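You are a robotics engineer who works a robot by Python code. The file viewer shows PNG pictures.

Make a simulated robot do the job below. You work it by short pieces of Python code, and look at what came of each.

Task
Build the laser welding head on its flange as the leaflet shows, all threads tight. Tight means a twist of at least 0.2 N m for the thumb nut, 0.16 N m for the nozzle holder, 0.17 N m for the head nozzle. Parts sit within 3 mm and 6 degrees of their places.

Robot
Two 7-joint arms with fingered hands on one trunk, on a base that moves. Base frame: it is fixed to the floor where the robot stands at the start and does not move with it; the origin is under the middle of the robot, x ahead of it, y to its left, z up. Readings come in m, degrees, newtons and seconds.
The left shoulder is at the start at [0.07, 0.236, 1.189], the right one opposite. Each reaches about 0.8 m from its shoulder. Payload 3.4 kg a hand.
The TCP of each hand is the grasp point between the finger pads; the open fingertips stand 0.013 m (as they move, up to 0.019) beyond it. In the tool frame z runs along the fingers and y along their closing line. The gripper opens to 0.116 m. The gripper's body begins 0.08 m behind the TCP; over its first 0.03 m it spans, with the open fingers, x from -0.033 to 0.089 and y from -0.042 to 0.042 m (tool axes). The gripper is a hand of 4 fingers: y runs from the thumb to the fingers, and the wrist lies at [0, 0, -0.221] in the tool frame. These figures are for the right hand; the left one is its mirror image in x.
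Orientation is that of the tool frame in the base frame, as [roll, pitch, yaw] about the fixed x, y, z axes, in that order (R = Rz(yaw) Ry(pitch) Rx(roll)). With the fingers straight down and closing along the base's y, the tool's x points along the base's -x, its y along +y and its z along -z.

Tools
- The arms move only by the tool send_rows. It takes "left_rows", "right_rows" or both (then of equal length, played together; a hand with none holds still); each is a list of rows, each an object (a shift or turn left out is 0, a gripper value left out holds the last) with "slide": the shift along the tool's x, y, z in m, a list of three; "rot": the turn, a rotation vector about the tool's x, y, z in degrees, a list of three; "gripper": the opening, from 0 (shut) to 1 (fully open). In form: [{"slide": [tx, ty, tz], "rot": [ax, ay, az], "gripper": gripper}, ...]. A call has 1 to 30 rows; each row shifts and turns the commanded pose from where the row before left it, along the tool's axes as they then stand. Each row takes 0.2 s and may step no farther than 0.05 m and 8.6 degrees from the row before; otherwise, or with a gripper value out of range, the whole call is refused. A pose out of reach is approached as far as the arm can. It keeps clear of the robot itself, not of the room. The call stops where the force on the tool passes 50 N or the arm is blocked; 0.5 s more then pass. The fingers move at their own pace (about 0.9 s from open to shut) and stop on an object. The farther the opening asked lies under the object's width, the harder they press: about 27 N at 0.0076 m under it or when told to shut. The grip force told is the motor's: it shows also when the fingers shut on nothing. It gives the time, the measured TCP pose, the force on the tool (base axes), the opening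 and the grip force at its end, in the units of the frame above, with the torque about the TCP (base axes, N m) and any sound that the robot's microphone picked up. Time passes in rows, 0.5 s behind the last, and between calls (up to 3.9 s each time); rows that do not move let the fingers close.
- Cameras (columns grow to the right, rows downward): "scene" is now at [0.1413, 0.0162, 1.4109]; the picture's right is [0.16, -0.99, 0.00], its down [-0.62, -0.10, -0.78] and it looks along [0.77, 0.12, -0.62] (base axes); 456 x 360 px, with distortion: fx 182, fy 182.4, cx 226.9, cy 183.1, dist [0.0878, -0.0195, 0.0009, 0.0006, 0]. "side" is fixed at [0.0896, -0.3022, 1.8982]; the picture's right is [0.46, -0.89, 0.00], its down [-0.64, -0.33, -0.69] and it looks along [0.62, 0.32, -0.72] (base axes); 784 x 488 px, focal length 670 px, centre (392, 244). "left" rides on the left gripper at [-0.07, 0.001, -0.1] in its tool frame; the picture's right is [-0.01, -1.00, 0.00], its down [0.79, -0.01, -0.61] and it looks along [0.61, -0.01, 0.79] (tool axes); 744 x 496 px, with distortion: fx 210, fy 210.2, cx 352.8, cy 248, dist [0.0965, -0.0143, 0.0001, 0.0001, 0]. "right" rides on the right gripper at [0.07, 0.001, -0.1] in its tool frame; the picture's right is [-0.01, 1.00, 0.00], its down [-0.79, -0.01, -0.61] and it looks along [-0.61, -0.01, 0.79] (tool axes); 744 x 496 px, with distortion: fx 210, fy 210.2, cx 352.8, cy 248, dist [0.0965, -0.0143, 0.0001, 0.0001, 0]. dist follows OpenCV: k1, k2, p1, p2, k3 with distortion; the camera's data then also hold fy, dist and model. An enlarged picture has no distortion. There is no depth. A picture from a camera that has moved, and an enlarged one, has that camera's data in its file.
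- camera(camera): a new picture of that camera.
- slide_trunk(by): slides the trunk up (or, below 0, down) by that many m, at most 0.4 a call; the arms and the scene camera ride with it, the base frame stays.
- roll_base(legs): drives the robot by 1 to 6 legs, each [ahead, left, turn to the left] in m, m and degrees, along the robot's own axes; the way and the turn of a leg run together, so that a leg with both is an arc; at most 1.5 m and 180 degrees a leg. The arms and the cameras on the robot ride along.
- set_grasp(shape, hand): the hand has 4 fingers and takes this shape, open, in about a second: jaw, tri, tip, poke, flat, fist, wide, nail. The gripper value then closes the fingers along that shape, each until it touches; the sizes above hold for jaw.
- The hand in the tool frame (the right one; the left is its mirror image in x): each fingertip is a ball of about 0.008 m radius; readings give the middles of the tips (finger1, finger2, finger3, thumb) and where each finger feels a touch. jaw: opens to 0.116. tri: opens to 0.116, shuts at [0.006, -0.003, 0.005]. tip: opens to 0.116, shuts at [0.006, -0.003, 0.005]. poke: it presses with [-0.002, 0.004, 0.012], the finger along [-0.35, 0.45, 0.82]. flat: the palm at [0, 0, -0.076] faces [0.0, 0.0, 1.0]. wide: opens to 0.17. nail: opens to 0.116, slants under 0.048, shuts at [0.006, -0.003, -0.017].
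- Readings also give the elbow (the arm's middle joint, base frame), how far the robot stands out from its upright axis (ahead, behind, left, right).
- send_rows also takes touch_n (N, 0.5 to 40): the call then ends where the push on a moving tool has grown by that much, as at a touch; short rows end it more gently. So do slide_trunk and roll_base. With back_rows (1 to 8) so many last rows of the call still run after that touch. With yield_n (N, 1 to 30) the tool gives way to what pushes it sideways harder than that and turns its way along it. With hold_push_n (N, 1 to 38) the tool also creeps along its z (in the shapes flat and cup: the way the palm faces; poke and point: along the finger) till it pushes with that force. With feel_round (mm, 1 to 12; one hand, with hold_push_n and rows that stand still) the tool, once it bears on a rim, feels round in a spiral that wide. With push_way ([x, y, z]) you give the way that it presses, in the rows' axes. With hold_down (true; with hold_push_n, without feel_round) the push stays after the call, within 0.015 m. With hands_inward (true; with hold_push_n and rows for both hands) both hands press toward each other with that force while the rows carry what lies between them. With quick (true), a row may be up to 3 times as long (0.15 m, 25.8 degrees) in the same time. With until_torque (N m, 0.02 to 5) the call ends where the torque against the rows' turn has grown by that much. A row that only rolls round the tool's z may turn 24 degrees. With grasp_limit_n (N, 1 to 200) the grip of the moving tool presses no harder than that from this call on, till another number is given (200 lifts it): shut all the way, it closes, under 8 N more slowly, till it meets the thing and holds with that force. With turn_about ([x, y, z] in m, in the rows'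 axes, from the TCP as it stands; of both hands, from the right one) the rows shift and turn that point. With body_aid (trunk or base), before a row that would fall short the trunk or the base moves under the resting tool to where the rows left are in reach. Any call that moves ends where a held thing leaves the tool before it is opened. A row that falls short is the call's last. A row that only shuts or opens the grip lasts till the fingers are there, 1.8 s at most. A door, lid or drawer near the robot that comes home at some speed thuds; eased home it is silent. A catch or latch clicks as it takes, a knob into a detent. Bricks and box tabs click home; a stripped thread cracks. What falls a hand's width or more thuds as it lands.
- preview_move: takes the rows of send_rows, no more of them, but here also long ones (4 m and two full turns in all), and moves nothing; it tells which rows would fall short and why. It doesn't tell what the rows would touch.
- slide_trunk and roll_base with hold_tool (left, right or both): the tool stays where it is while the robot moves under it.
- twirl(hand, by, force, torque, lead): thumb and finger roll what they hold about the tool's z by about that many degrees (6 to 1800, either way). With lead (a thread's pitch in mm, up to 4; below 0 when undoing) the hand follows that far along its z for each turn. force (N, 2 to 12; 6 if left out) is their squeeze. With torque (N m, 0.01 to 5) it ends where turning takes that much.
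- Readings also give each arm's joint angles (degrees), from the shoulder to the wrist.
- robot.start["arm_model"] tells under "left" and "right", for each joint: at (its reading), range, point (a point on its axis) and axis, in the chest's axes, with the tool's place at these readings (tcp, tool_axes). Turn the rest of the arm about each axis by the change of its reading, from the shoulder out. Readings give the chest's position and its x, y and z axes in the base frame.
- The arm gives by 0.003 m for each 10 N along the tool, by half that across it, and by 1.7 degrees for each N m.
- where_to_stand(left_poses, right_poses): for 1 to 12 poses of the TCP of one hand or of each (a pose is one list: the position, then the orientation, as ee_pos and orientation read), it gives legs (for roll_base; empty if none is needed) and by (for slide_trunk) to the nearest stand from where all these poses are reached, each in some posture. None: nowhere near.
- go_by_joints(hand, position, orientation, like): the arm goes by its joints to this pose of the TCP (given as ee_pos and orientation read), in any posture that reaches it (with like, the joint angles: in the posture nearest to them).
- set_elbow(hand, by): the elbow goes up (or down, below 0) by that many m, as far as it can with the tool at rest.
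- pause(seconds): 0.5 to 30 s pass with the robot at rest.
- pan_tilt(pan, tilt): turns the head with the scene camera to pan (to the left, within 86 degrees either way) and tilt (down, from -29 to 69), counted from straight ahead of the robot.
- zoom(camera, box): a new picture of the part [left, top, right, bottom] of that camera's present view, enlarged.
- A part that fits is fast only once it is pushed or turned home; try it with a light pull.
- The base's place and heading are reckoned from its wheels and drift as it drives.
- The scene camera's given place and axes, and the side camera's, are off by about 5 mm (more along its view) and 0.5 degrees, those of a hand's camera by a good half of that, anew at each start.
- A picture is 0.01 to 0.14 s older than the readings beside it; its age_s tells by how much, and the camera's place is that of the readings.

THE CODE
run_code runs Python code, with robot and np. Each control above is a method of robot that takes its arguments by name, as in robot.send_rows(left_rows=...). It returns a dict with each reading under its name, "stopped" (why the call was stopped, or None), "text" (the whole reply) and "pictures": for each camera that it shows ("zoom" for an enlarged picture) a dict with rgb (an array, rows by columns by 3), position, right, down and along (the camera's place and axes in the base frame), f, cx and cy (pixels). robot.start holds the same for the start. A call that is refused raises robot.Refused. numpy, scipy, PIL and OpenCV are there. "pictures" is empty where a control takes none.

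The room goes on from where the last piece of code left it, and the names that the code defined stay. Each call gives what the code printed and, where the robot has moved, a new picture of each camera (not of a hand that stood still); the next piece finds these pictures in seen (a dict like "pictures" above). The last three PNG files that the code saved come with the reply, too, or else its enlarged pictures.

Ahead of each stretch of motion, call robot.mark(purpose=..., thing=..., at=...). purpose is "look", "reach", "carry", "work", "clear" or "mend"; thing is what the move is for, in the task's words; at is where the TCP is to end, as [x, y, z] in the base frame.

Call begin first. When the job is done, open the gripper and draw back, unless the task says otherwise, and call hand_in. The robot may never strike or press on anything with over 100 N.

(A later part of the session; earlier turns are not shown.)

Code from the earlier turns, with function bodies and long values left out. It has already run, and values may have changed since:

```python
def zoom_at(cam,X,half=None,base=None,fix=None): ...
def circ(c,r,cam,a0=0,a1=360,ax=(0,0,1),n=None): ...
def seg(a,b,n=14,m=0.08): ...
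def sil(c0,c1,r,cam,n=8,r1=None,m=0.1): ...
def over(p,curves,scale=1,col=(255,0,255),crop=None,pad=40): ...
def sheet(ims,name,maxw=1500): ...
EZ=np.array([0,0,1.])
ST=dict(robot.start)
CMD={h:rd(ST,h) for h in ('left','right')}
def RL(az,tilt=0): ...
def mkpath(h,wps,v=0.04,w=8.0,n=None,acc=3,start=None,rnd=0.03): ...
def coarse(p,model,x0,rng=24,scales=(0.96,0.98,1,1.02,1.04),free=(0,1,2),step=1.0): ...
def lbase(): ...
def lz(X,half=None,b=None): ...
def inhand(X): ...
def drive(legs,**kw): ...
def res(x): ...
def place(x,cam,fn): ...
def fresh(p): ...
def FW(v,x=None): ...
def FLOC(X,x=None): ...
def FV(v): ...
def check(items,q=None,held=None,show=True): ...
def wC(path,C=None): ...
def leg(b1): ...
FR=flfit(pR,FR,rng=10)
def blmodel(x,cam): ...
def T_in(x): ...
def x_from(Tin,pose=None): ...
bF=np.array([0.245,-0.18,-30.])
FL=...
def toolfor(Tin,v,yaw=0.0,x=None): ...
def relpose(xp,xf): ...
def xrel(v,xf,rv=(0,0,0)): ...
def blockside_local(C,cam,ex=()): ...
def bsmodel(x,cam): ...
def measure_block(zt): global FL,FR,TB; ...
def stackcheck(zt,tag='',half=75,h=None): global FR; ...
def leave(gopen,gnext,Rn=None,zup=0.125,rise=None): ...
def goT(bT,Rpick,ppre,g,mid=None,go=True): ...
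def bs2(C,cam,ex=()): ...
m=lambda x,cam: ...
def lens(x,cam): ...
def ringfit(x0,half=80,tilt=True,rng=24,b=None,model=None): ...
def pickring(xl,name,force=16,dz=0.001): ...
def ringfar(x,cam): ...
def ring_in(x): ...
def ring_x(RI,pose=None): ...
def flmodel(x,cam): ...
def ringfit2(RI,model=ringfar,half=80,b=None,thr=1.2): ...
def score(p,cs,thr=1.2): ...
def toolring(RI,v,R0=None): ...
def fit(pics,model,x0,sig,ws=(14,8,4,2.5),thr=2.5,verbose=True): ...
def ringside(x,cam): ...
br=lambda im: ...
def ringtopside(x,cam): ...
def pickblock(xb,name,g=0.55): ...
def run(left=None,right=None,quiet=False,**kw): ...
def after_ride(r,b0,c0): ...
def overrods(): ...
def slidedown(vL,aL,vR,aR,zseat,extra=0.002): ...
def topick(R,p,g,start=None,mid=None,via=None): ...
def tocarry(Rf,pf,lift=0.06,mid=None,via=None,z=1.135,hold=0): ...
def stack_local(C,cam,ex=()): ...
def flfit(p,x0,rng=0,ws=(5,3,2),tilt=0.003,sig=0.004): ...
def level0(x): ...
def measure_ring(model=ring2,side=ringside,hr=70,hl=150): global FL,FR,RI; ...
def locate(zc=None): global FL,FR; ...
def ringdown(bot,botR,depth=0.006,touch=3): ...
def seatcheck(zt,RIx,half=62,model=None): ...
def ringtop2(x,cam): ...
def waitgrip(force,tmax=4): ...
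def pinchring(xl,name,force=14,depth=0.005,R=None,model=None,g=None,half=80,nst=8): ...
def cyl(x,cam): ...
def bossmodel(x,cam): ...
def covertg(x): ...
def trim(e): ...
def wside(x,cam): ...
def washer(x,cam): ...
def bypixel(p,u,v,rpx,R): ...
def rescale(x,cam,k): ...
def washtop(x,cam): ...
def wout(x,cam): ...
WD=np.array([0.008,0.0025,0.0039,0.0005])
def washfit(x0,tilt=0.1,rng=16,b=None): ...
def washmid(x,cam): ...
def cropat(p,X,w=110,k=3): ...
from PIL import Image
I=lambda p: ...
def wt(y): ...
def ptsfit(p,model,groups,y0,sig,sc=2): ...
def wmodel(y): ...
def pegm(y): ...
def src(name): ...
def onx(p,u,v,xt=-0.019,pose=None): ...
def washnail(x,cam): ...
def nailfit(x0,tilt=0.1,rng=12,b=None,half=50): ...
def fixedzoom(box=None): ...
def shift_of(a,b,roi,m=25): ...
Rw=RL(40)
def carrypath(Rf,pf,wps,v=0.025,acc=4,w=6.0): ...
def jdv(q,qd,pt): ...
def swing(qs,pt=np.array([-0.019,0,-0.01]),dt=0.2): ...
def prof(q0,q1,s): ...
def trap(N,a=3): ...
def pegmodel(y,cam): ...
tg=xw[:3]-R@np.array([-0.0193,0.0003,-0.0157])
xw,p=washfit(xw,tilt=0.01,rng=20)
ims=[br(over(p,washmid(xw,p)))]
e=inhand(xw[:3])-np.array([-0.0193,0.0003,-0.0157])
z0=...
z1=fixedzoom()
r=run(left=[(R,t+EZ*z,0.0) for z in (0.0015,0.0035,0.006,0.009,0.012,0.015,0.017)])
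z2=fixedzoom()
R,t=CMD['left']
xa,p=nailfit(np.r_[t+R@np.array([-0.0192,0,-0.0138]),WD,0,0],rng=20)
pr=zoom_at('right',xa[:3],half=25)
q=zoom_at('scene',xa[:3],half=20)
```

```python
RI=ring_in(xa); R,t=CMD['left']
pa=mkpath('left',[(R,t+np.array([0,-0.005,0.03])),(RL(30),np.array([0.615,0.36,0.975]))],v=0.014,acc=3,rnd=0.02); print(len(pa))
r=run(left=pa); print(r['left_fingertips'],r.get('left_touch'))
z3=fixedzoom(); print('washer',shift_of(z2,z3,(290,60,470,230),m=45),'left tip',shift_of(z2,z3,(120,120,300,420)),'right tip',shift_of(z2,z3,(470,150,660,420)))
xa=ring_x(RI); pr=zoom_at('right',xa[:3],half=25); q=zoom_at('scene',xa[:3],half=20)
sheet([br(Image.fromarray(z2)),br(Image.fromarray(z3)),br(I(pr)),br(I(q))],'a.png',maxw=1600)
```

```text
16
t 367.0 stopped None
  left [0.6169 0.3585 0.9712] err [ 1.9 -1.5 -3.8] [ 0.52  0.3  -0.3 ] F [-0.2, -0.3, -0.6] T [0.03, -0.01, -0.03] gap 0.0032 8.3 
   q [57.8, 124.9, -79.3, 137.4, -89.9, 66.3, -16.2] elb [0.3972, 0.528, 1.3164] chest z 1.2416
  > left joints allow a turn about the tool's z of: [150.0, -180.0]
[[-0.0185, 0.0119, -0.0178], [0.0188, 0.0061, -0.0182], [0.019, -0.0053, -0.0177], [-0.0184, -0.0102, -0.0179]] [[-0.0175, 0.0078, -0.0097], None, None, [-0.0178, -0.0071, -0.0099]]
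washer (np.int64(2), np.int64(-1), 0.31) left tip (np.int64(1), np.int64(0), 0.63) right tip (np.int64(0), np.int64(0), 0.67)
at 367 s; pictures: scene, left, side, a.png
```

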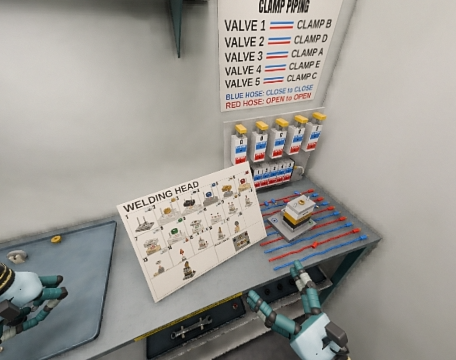

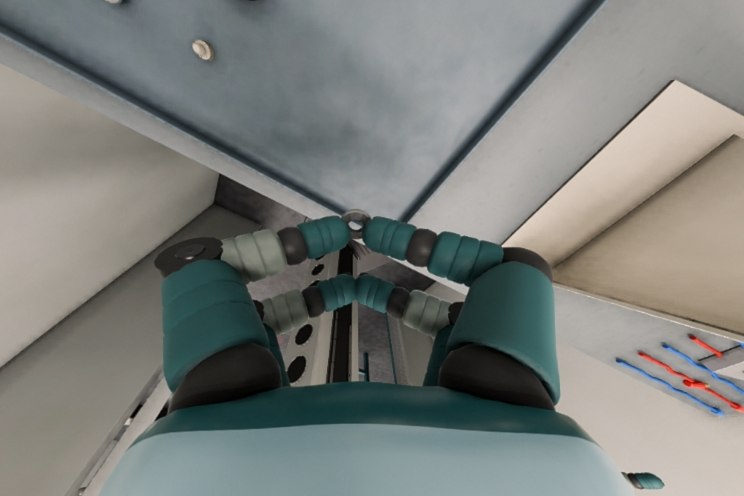

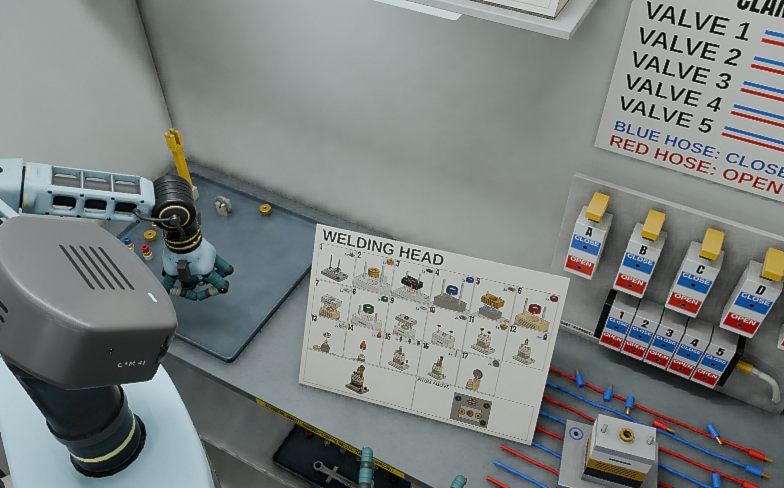

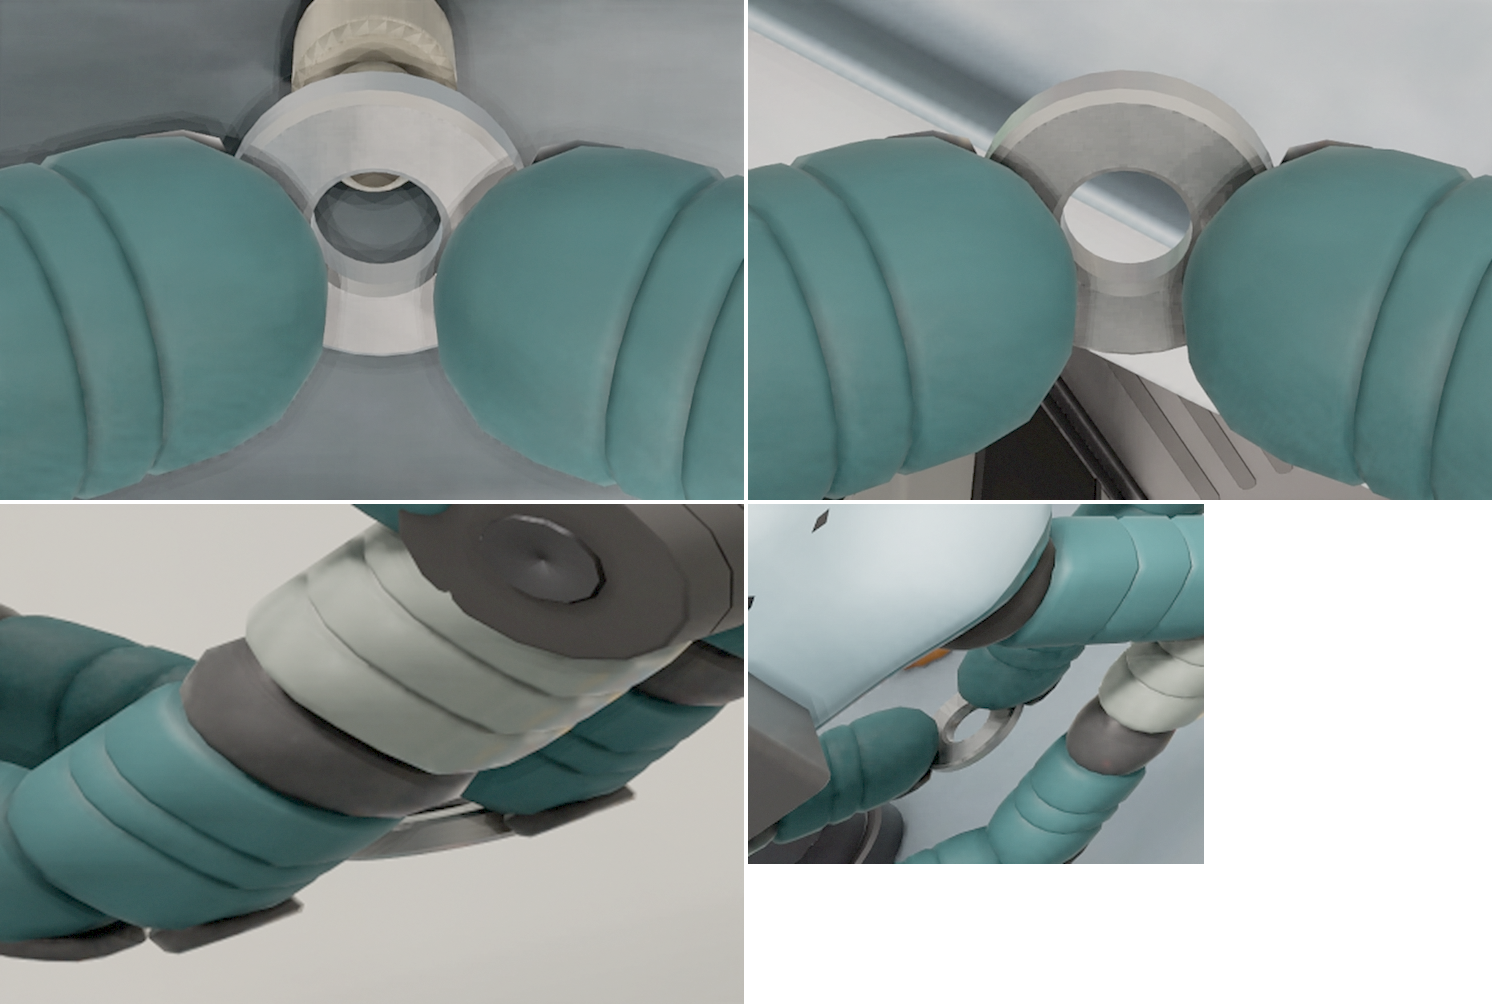

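```python
pf=FW([0,-0.033,0.111+0.05])-Rw@RI[1]+np.array([-0.005,0.005,0.005])
pc=carrypath(Rw,pf,[[0.60,0.24,1.06],[0.60,0.08,1.07]],v=0.0145,acc=3); print(len(pc))
q=check([(a,b_,1.0,c) for a,b_,_,c in wC(pc)])
def slipok(lim=8):
    z=fixedzoom(); s=shift_of(z3,z,(290,60,470,230),m=45); print('slip',s,ST.get('left_touch')); return max(abs(s[0]),abs(s[1]))<=lim,br(Image.fromarray(z))
r=run(left=pc[:22],quiet=True); ok,im=slipok(); ims=[im]
if ok and not r['stopped']:
    r=run(left=pc[22:],quiet=True); ok,im=slipok(); ims.append(im)
    if ok and not r['stopped']:
        r=drive([leg(bF)]); ok,im=slipok()
        pR,pL,b=locate(); ims=[im,over(pL,flmodel(FL,pL)),over(pR,flmodel(FR,pR))]
sheet(ims,'a.png',maxw=1600)
```

```text
41
n 41 ik err 1.3 dq 5 qmin [  58.   10.  -79.   79. -104.   67.  -16.] qmax [ 79. 125. -53. 144. -80. 109.  50.] end [  79.   10.  -72.   79. -104.  103.   46.] 
   {'hand-leaflet': (0.045, 12)}
slip (np.int64(16), np.int64(-6), 0.34) [[-0.0192, 0.0075, -0.01], None, None, [-0.0175, -0.0079, -0.0088]]
at 373 s; pictures: scene, left, side, a.png
```

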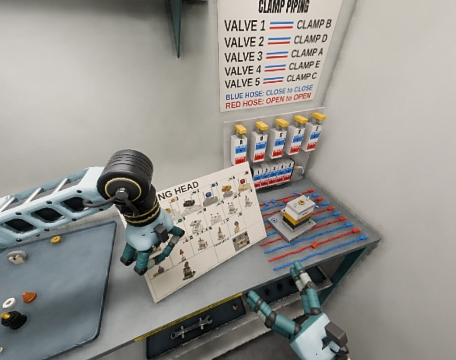

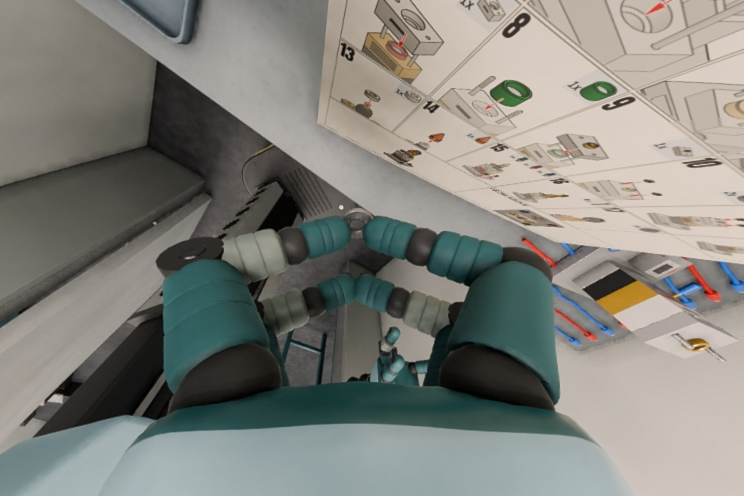

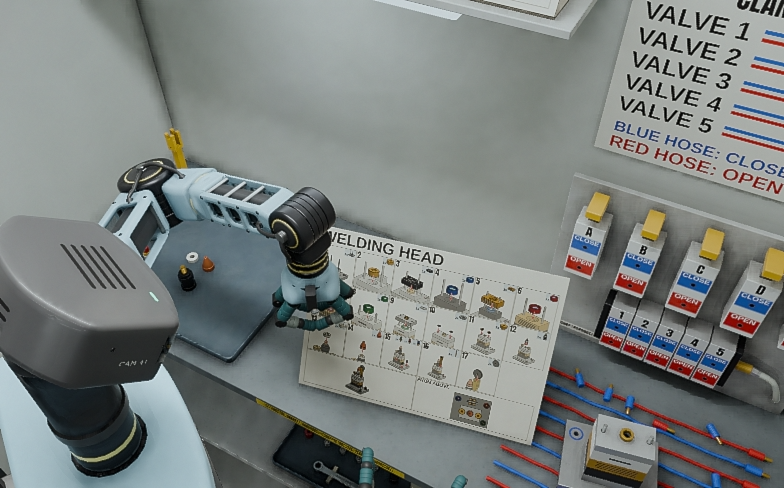

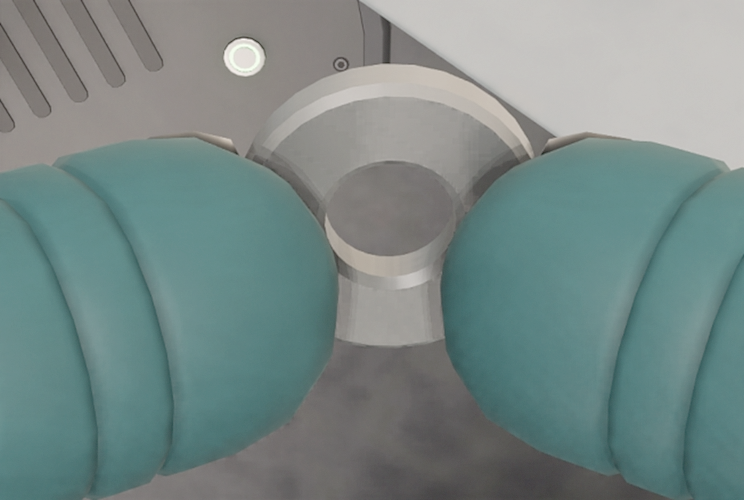

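```python
xa,p=nailfit(ring_x(RI),rng=20); pr=zoom_at('right',xa[:3],half=25); q=zoom_at('scene',xa[:3],half=20); s_=zoom_at('side',xa[:3],half=25)
print(ST['left_fingertips'],ST['left_joint angles'],ST['chest position'],CMD['left'][1],ST['left_gripper_force'])
sheet([br(over(p,washnail(xa,p))),br(I(pr)),br(I(q)),br(I(s_))],'a.png',maxw=1600)
```

```text
fit: inl 63/98 med 0.40 px
  washer tilt [-3.5324 -1.2492] in hand [-20.3147  -0.0398 -14.0729]
[[-0.0186, 0.0095, -0.0178], [0.0188, 0.0061, -0.0182], [0.019, -0.0053, -0.0177], [-0.0188, -0.0114, -0.0173]] [67.8, 60.7, -57.5, 132.0, -89.1, 106.9, 43.8] [0.1948, 0.0963, 1.2426] [0.6001 0.0971 1.0686] 7.9
at 373 s; pictures: a.png
```

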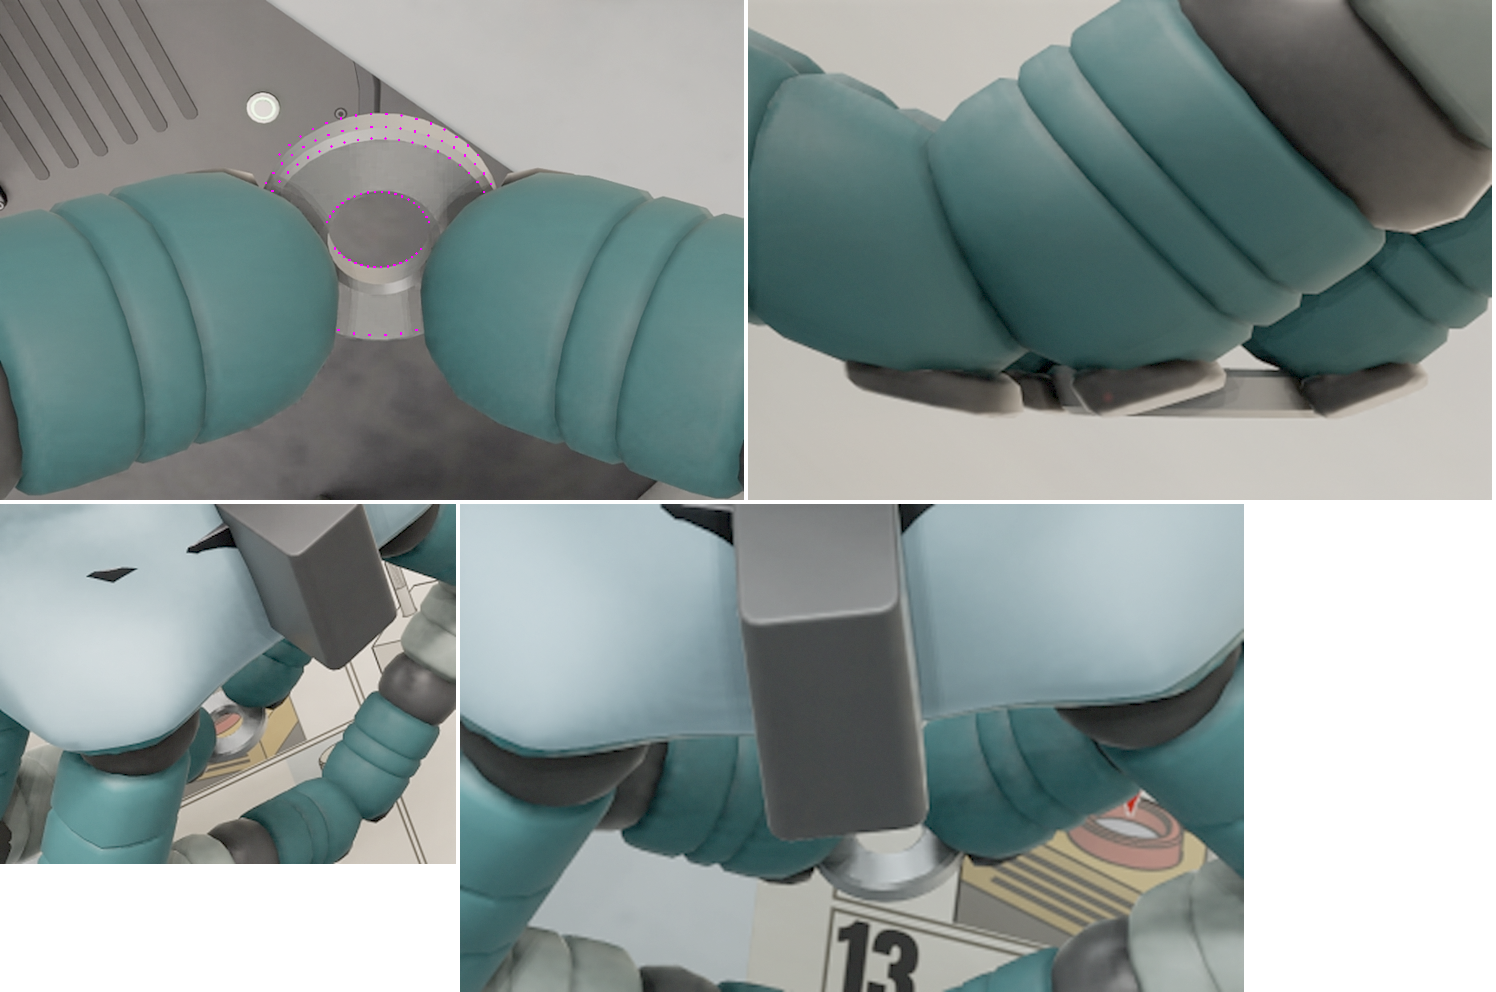

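```python
z3=fixedzoom(); RI=ring_in(xa)
pc=carrypath(Rw,pf,[],v=0.0092,acc=3); print(len(pc))
r=run(left=pc,quiet=True); ok,im=slipok(); ims=[im]
if ok and not r['stopped']:
    r=drive([leg(bF)]); ok,im=slipok()
    pR,pL,b=locate(); ims=[im,over(pL,flmodel(FL,pL)),over(pR,flmodel(FR,pR))]
sheet(ims,'a.png',maxw=1600)
```

```text
30
slip (np.int64(-21), np.int64(-4), 0.25) [[-0.0194, 0.0082, -0.0086], None, None, [-0.0192, -0.0073, -0.0082]]
at 379 s; pictures: scene, left, side, a.png
```

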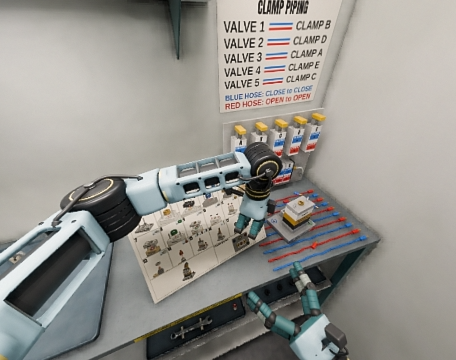

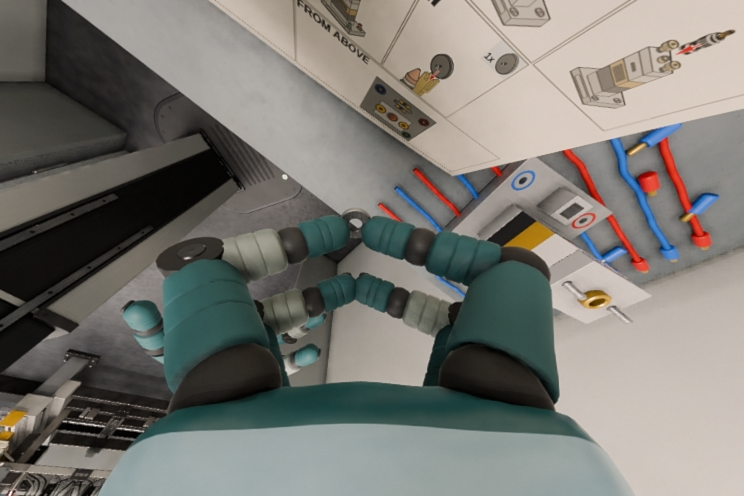

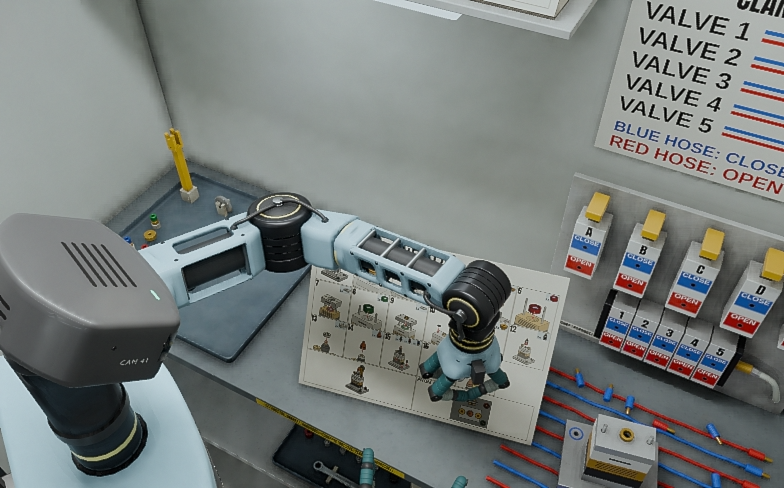

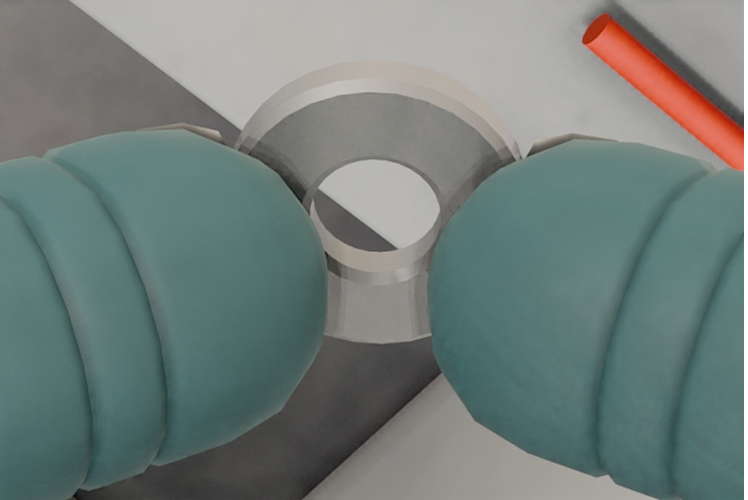

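```python
z3=fixedzoom()
r=drive([leg(bF)],touch_n=15); ok,im=slipok()
pR,pL,b=locate(); xa,p=nailfit(ring_x(RI),b=b,rng=20); RI=ring_in(xa)
sheet([im,over(pL,flmodel(FL,pL)),over(pR,flmodel(FR,pR)),br(over(p,washnail(xa,p)))],'a.png',maxw=1600)
```

```text
t 385.7 stopped None
  left [ 0.6637 -0.4344  1.0348] err [0. 0. 0.] [ 0.35 -0.1  -0.17] F [-0.5, -0.1, 0.1] T [0.02, -0.01, -0.02] gap 0.0022 7.7 
   q [83.3, 11.4, -79.3, 80.0, -98.3, 98.3, 47.1] elb [0.6716, -0.131, 1.2168] chest z 1.2455
  base [0.2406, -0.1883, -29.9] out [0.559, 0.263, 0.328, 0.464] [0.2456, -0.1892, 1.2455] -29.94
slip (np.int64(15), np.int64(3), 0.53) [[-0.0195, 0.0067, -0.0093], None, None, [-0.0189, -0.0069, -0.0091]]
  flange [ 686.8829 -383.6564  890.5973] [11.0152 -0.12   -0.2126] top [0.2494 0.0501] sc 0.76
  flange [ 684.5976 -389.0006  891.8863] [10.9419 -0.1755  0.3429] top [ 0.5118 -0.001 ] sc 0.44
  fit: inl 69/98 med 0.21 px
  washer tilt [-0.6301 -1.959 ] in hand [-18.6599  -0.1265 -11.1265]
at 386 s; pictures: scene, right, left, side, a.png
```

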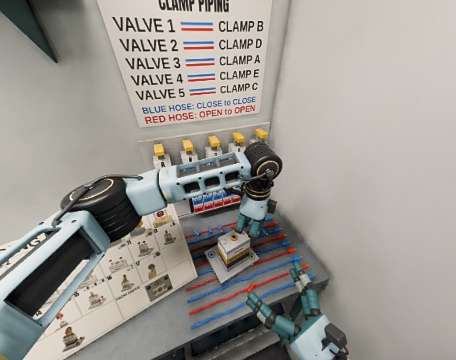

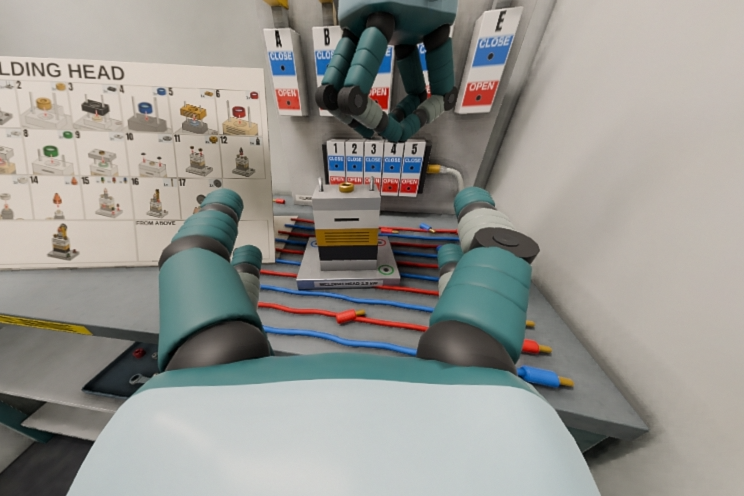

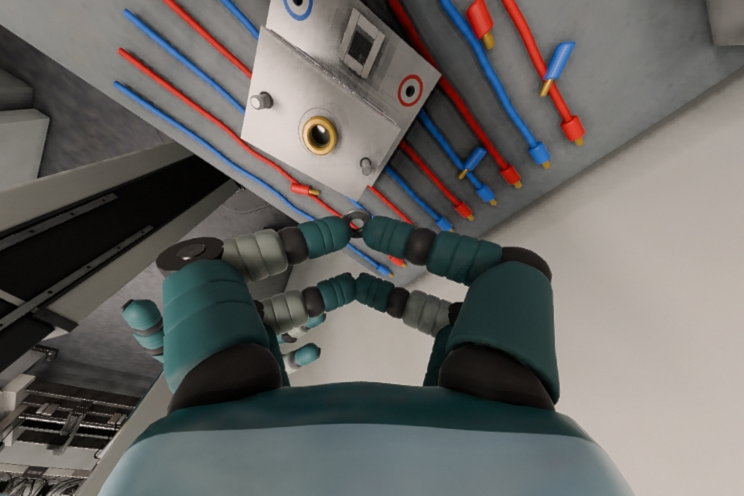

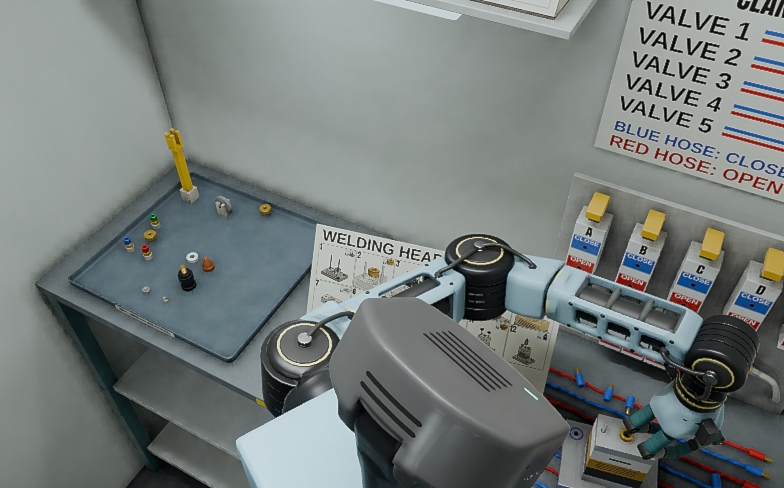

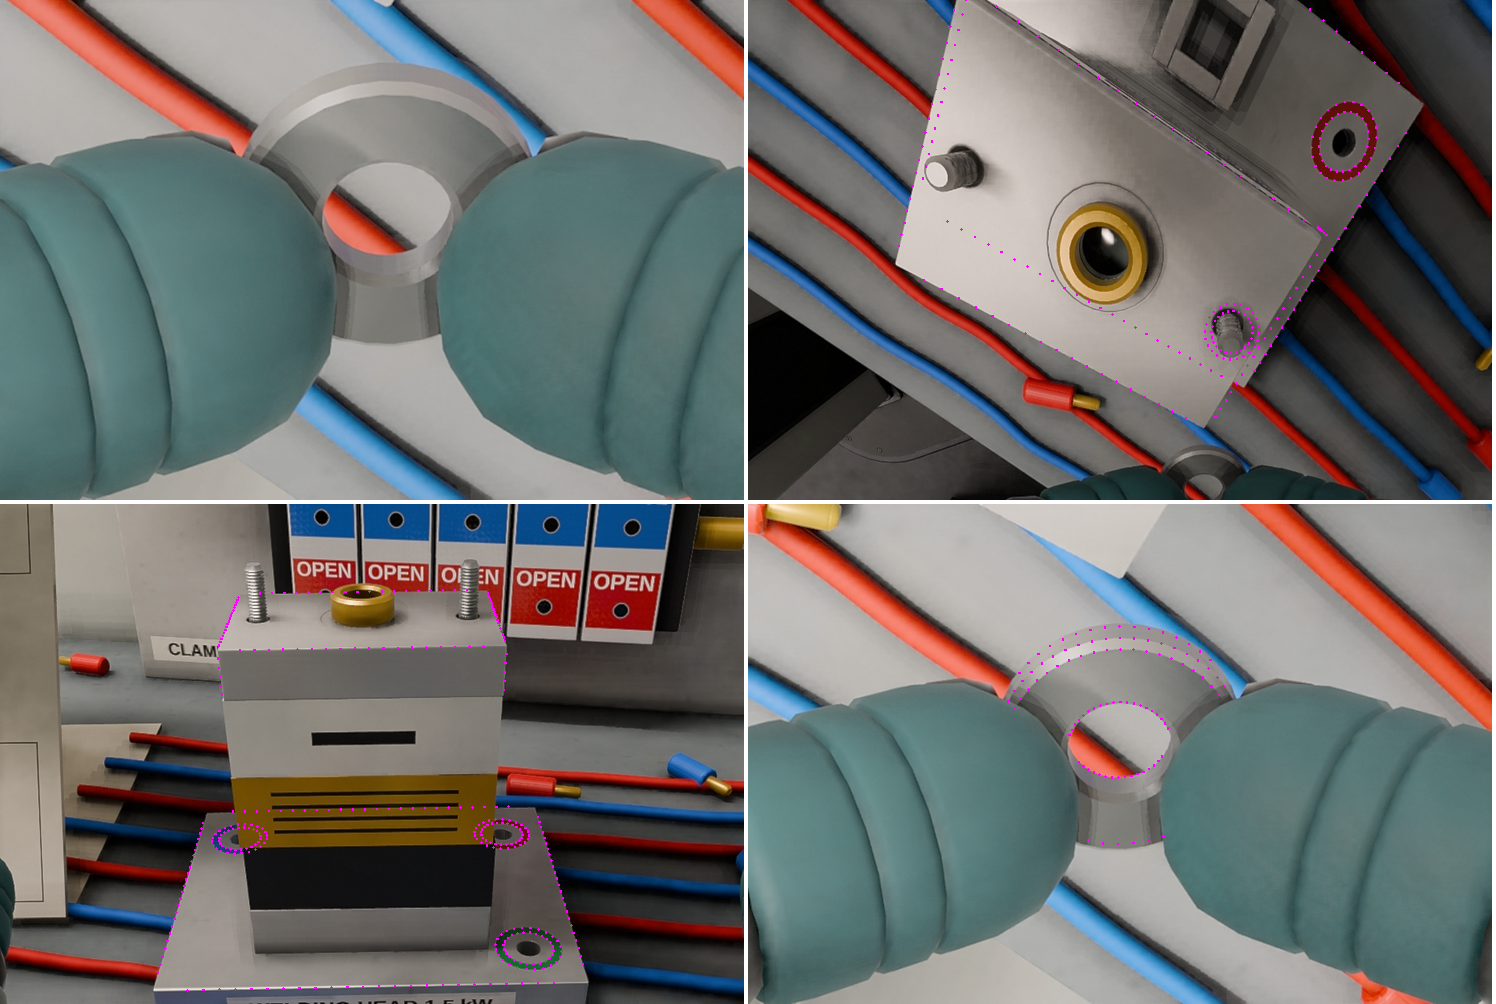

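```python
def top_local(C,cam,ex=()):
    z=0.094; o=[seg((sx*.027,-.042,z),(sx*.027,.042,z),n=22,m=0.03) for sx in (1,-1)]+[seg((-.027,sy*.042,z),(.027,sy*.042,z),n=16,m=0.04) for sy in (1,-1)]
    o+=[circ((0,0,0.102),0.009,cam,0,350,n=30),circ((0,0,0.101),0.010,cam,0,350,n=30)]
    for sy in RODS: o+=[circ((0,sy*0.033,0.111),0.002,cam,0,335,n=14)]+sil((0,sy*0.033,0.097),(0,sy*0.033,0.110),0.003,cam,n=5)
    return o
RODS=[1,-1]
def topmodel(x,cam): return place(x,cam,top_local)
def topfit(p,x0,rng=10,tilt=0.003,ws=(4,3,2)):
    fresh(p); x=np.array(x0[:6],float)
    if rng: x=coarse(p,topmodel,x,rng=rng,scales=(0.98,0.99,1,1.01,1.02))
    x=fit([p],topmodel,x,[.004,.004,.004,0.02,tilt,tilt],ws=ws,thr=2.0); print('  top',x[:3]*1000,np.degrees(x[3:6])); return x
b=lbase(); pL=lz(FW([0,0,0.1]),half=130,b=b); TL=topfit(pL,level0(FL[:6]),rng=14)
pr=lz(FW([0,-0.033,0.105],TL),half=30,b=b)
pR=zoom_at('right',FW([0,0,0.10],FR),half=45); TR=topfit(pR,FR[:6])
sheet([over(pL,topmodel(TL,pL)),over(pr,topmodel(TL,pr)),over(pR,topmodel(TR,pR))],'a.png',maxw=1600)
```

```text
fit: inl 156/184 med 0.28 px
  top [ 685.0339 -388.4185  890.0102] [11.1023 -0.3132 -0.1781]
  fit: inl 133/184 med 0.36 px
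  top [ 688.3928 -383.2102  890.5623] [10.8998 -0.0787 -0.5119]
at 386 s; pictures: a.png
```

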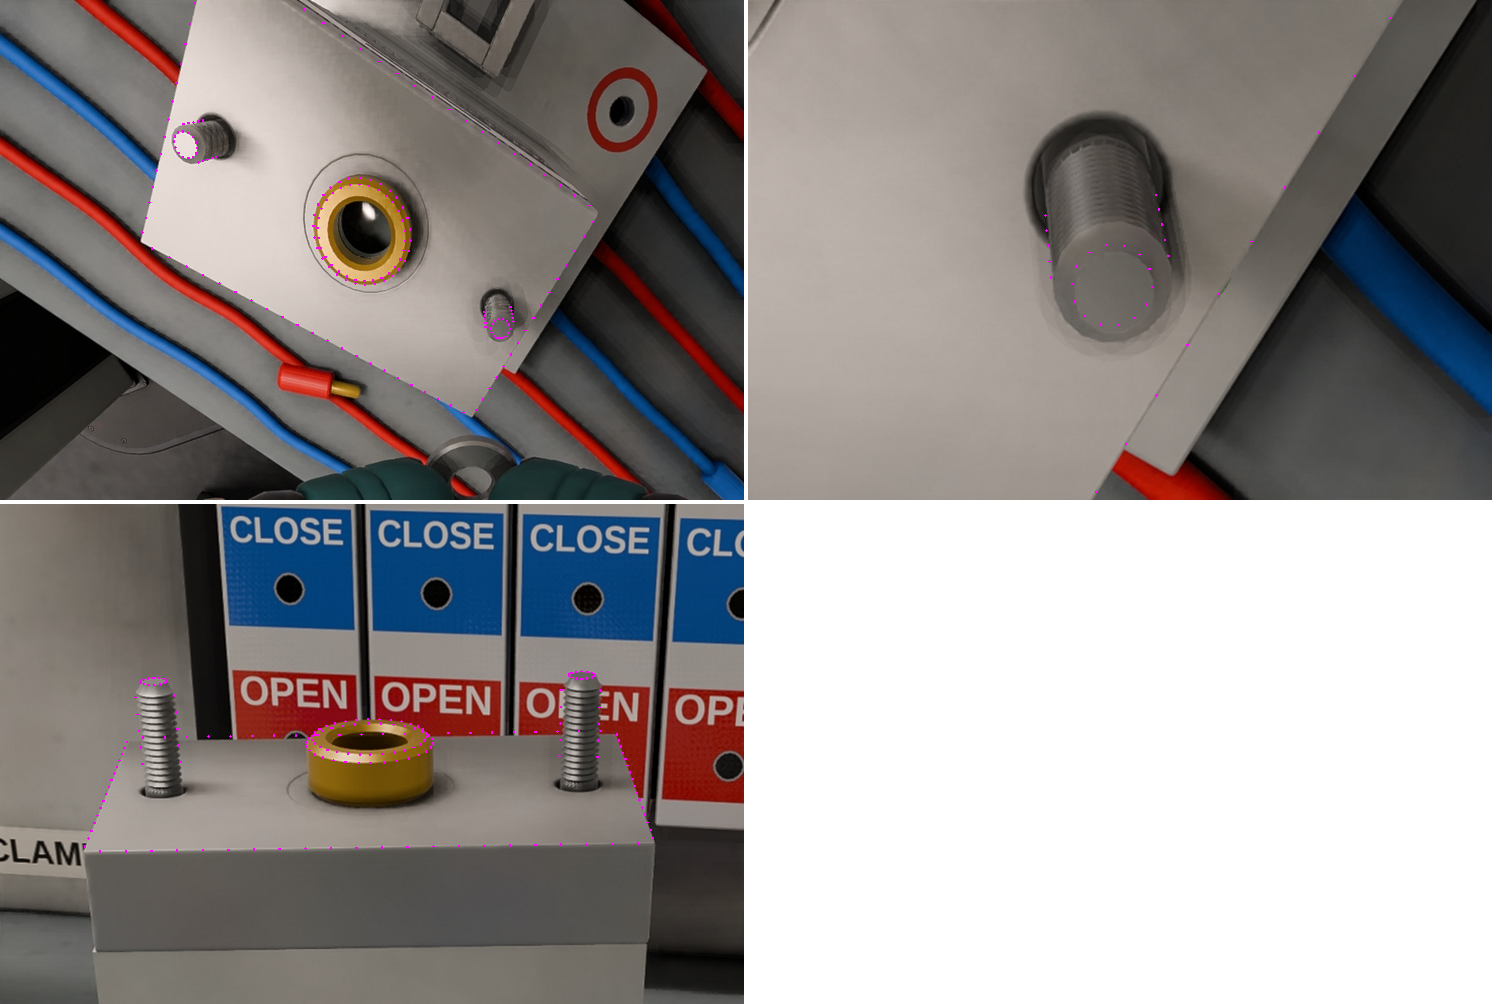

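```python
FL[:4]=TL[:4]; FL[4:6]=0; FL[6:]=0
RI=(RI[0],np.array([-0.0193,RI[1][1],-0.0122]),RI[2])
R,t=CMD['left']; tg=FW([-0.0002,-0.033,0.1185])-R@RI[1]
robot.mark(purpose='carry',thing='first washer (step 10)',at=[float(a) for a in tg-EZ*0.011])
r=run(left=mkpath('left',[(R,tg+EZ*0.012),(R,tg)],v=0.008,rnd=0.01)); print(r.get('left_touch'))
def washrel(sy,ztop=0.111):
    global TL,RI
    b=lbase(); pL=lz(FW([0.008,sy*0.008,0.098],TL),half=150,b=b); TL=topfit(pL,level0(TL),rng=10)
    xa,p=nailfit(ring_x(RI),b=b,rng=16,half=45); v=FLOC(xa[:3],TL)-np.array([0,sy*0.033,ztop]); print('washer top - rod top',v*1000)
    return xa,v,[over(pL,topmodel(TL,pL)),br(over(p,washnail(xa,p)+topmodel(TL,p)))]
xa,v,ims=washrel(-1)
pR=zoom_at('right',FW([0,-0.025,0.112],TR),half=40)
sheet(ims+[br(I(pR))],'a.png',maxw=1600)
```

```text
t 387.9 stopped None
  left [ 0.6769 -0.4316  0.997 ] err [0.6 1.5 0.7] [ 0.35 -0.1  -0.17] F [-0.3, -0.4, -0.6] T [-0.03, 0.01, -0.01] gap 0.0022 8.1 
   q [80.1, 12.1, -81.7, 78.0, -100.9, 94.3, 44.6] elb [0.6701, -0.126, 1.2018] chest z 1.2455
  > left joints allow a turn about the tool's z of: [210.0, -130.0]
[[-0.0189, 0.0068, -0.0095], None, None, [-0.0185, -0.0069, -0.009]]
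  fit: inl 150/184 med 0.26 px
  top [ 684.9439 -389.1157  889.8451] [11.0555 -0.3459 -0.0939]
  fit: inl 61/98 med 0.25 px
  washer tilt [-0.9968 -1.3912] in hand [-18.536   -0.0488 -10.882 ]
washer top - rod top [-0.4653 -0.3423  6.1488]
at 388 s; pictures: scene, left, side, a.png
```

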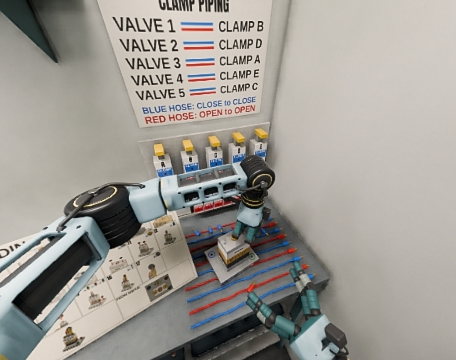

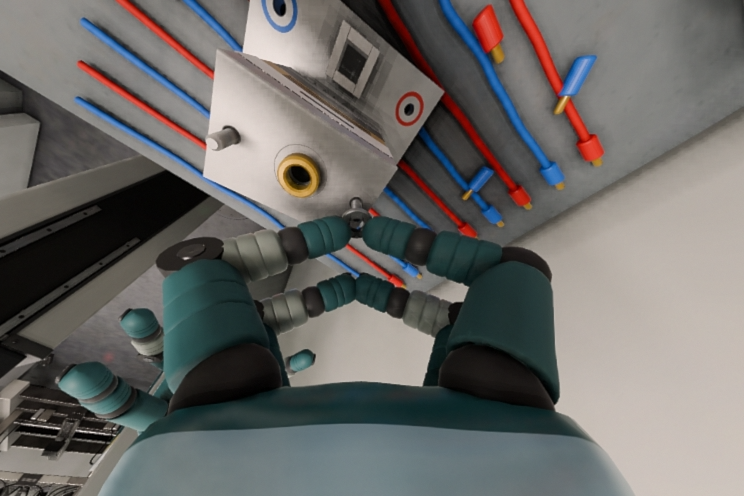

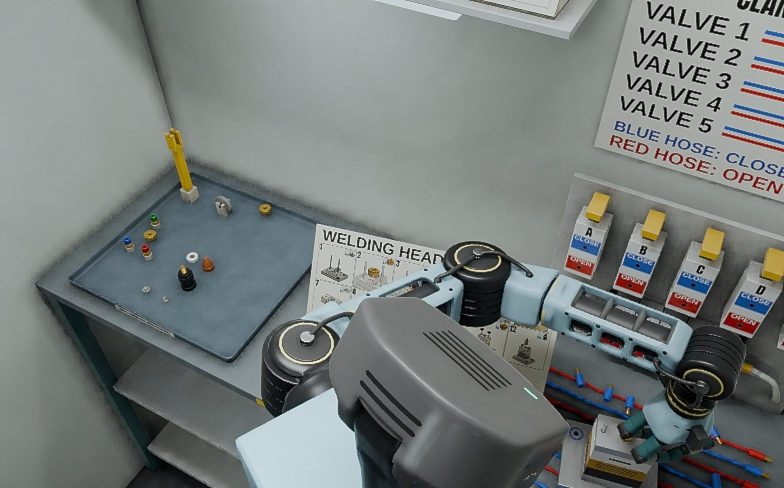

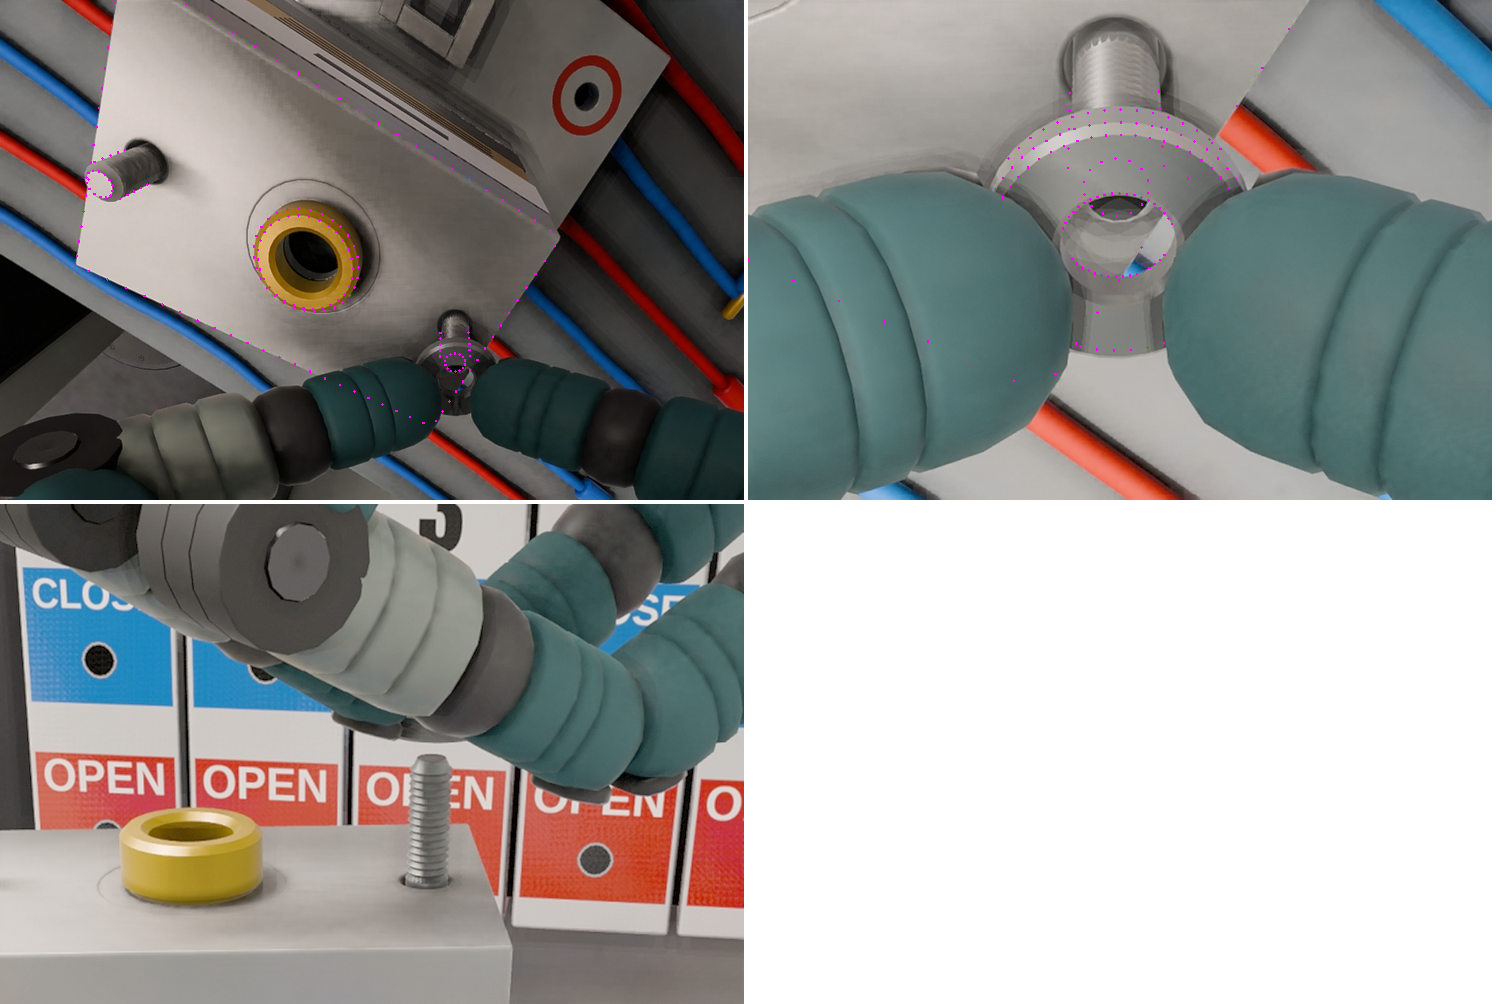

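```python
R,t=CMD['left']; d=FV([0.0002,0.0001,0])
r=run(left=[(R,t+d-EZ*z,0.0) for z in (0.0008,0.002,0.0033,0.0046,0.006,0.0074,0.0088,0.0098)],touch_n=3); print(r.get('left_touch'))
xa,v,ims=washrel(-1)
pR=zoom_at('right',FW([0,-0.025,0.105],TR),half=40)
sheet(ims[1:]+[br(I(pR))],'a.png',maxw=1600)
```

```text
t 390.0 stopped stopped in row 8 (left hand): the force on the tool changed by as much as was asked; the commanded pose now lies on the row's line, as far along as the tool got
  left [ 0.6759 -0.4315  0.9907] err [-0.6  1.5  0.3] [ 0.35 -0.1  -0.17] F [0.4, 0.6, -0.2] T [-0.02, -0.01, -0.01] gap 0.0024 7.8 
   q [79.6, 12.1, -82.1, 77.8, -101.3, 93.7, 44.4] elb [0.6673, -0.1268, 1.2014] chest z 1.2455
  > left joints allow a turn about the tool's z of: [210.0, -130.0]
  > stopped in row 8 (left hand): the force on the tool changed by as much as was asked; the commanded pose now lies on the row's line, as far along as the tool got
[[-0.0199, 0.0079, -0.0084], None, None, [-0.0197, -0.0065, -0.0112]]
  fit: inl 145/184 med 0.35 px
  top [ 684.777  -388.6676  890.045 ] [11.0938 -0.3877 -0.1733]
  fit: inl 31/98 med 0.65 px
  washer tilt [-0.5762 -2.6232] in hand [-19.5549   0.802  -12.3609]
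washer top - rod top [0.4203 0.4693 1.4778]
at 390 s; pictures: scene, left, side, a.png
```

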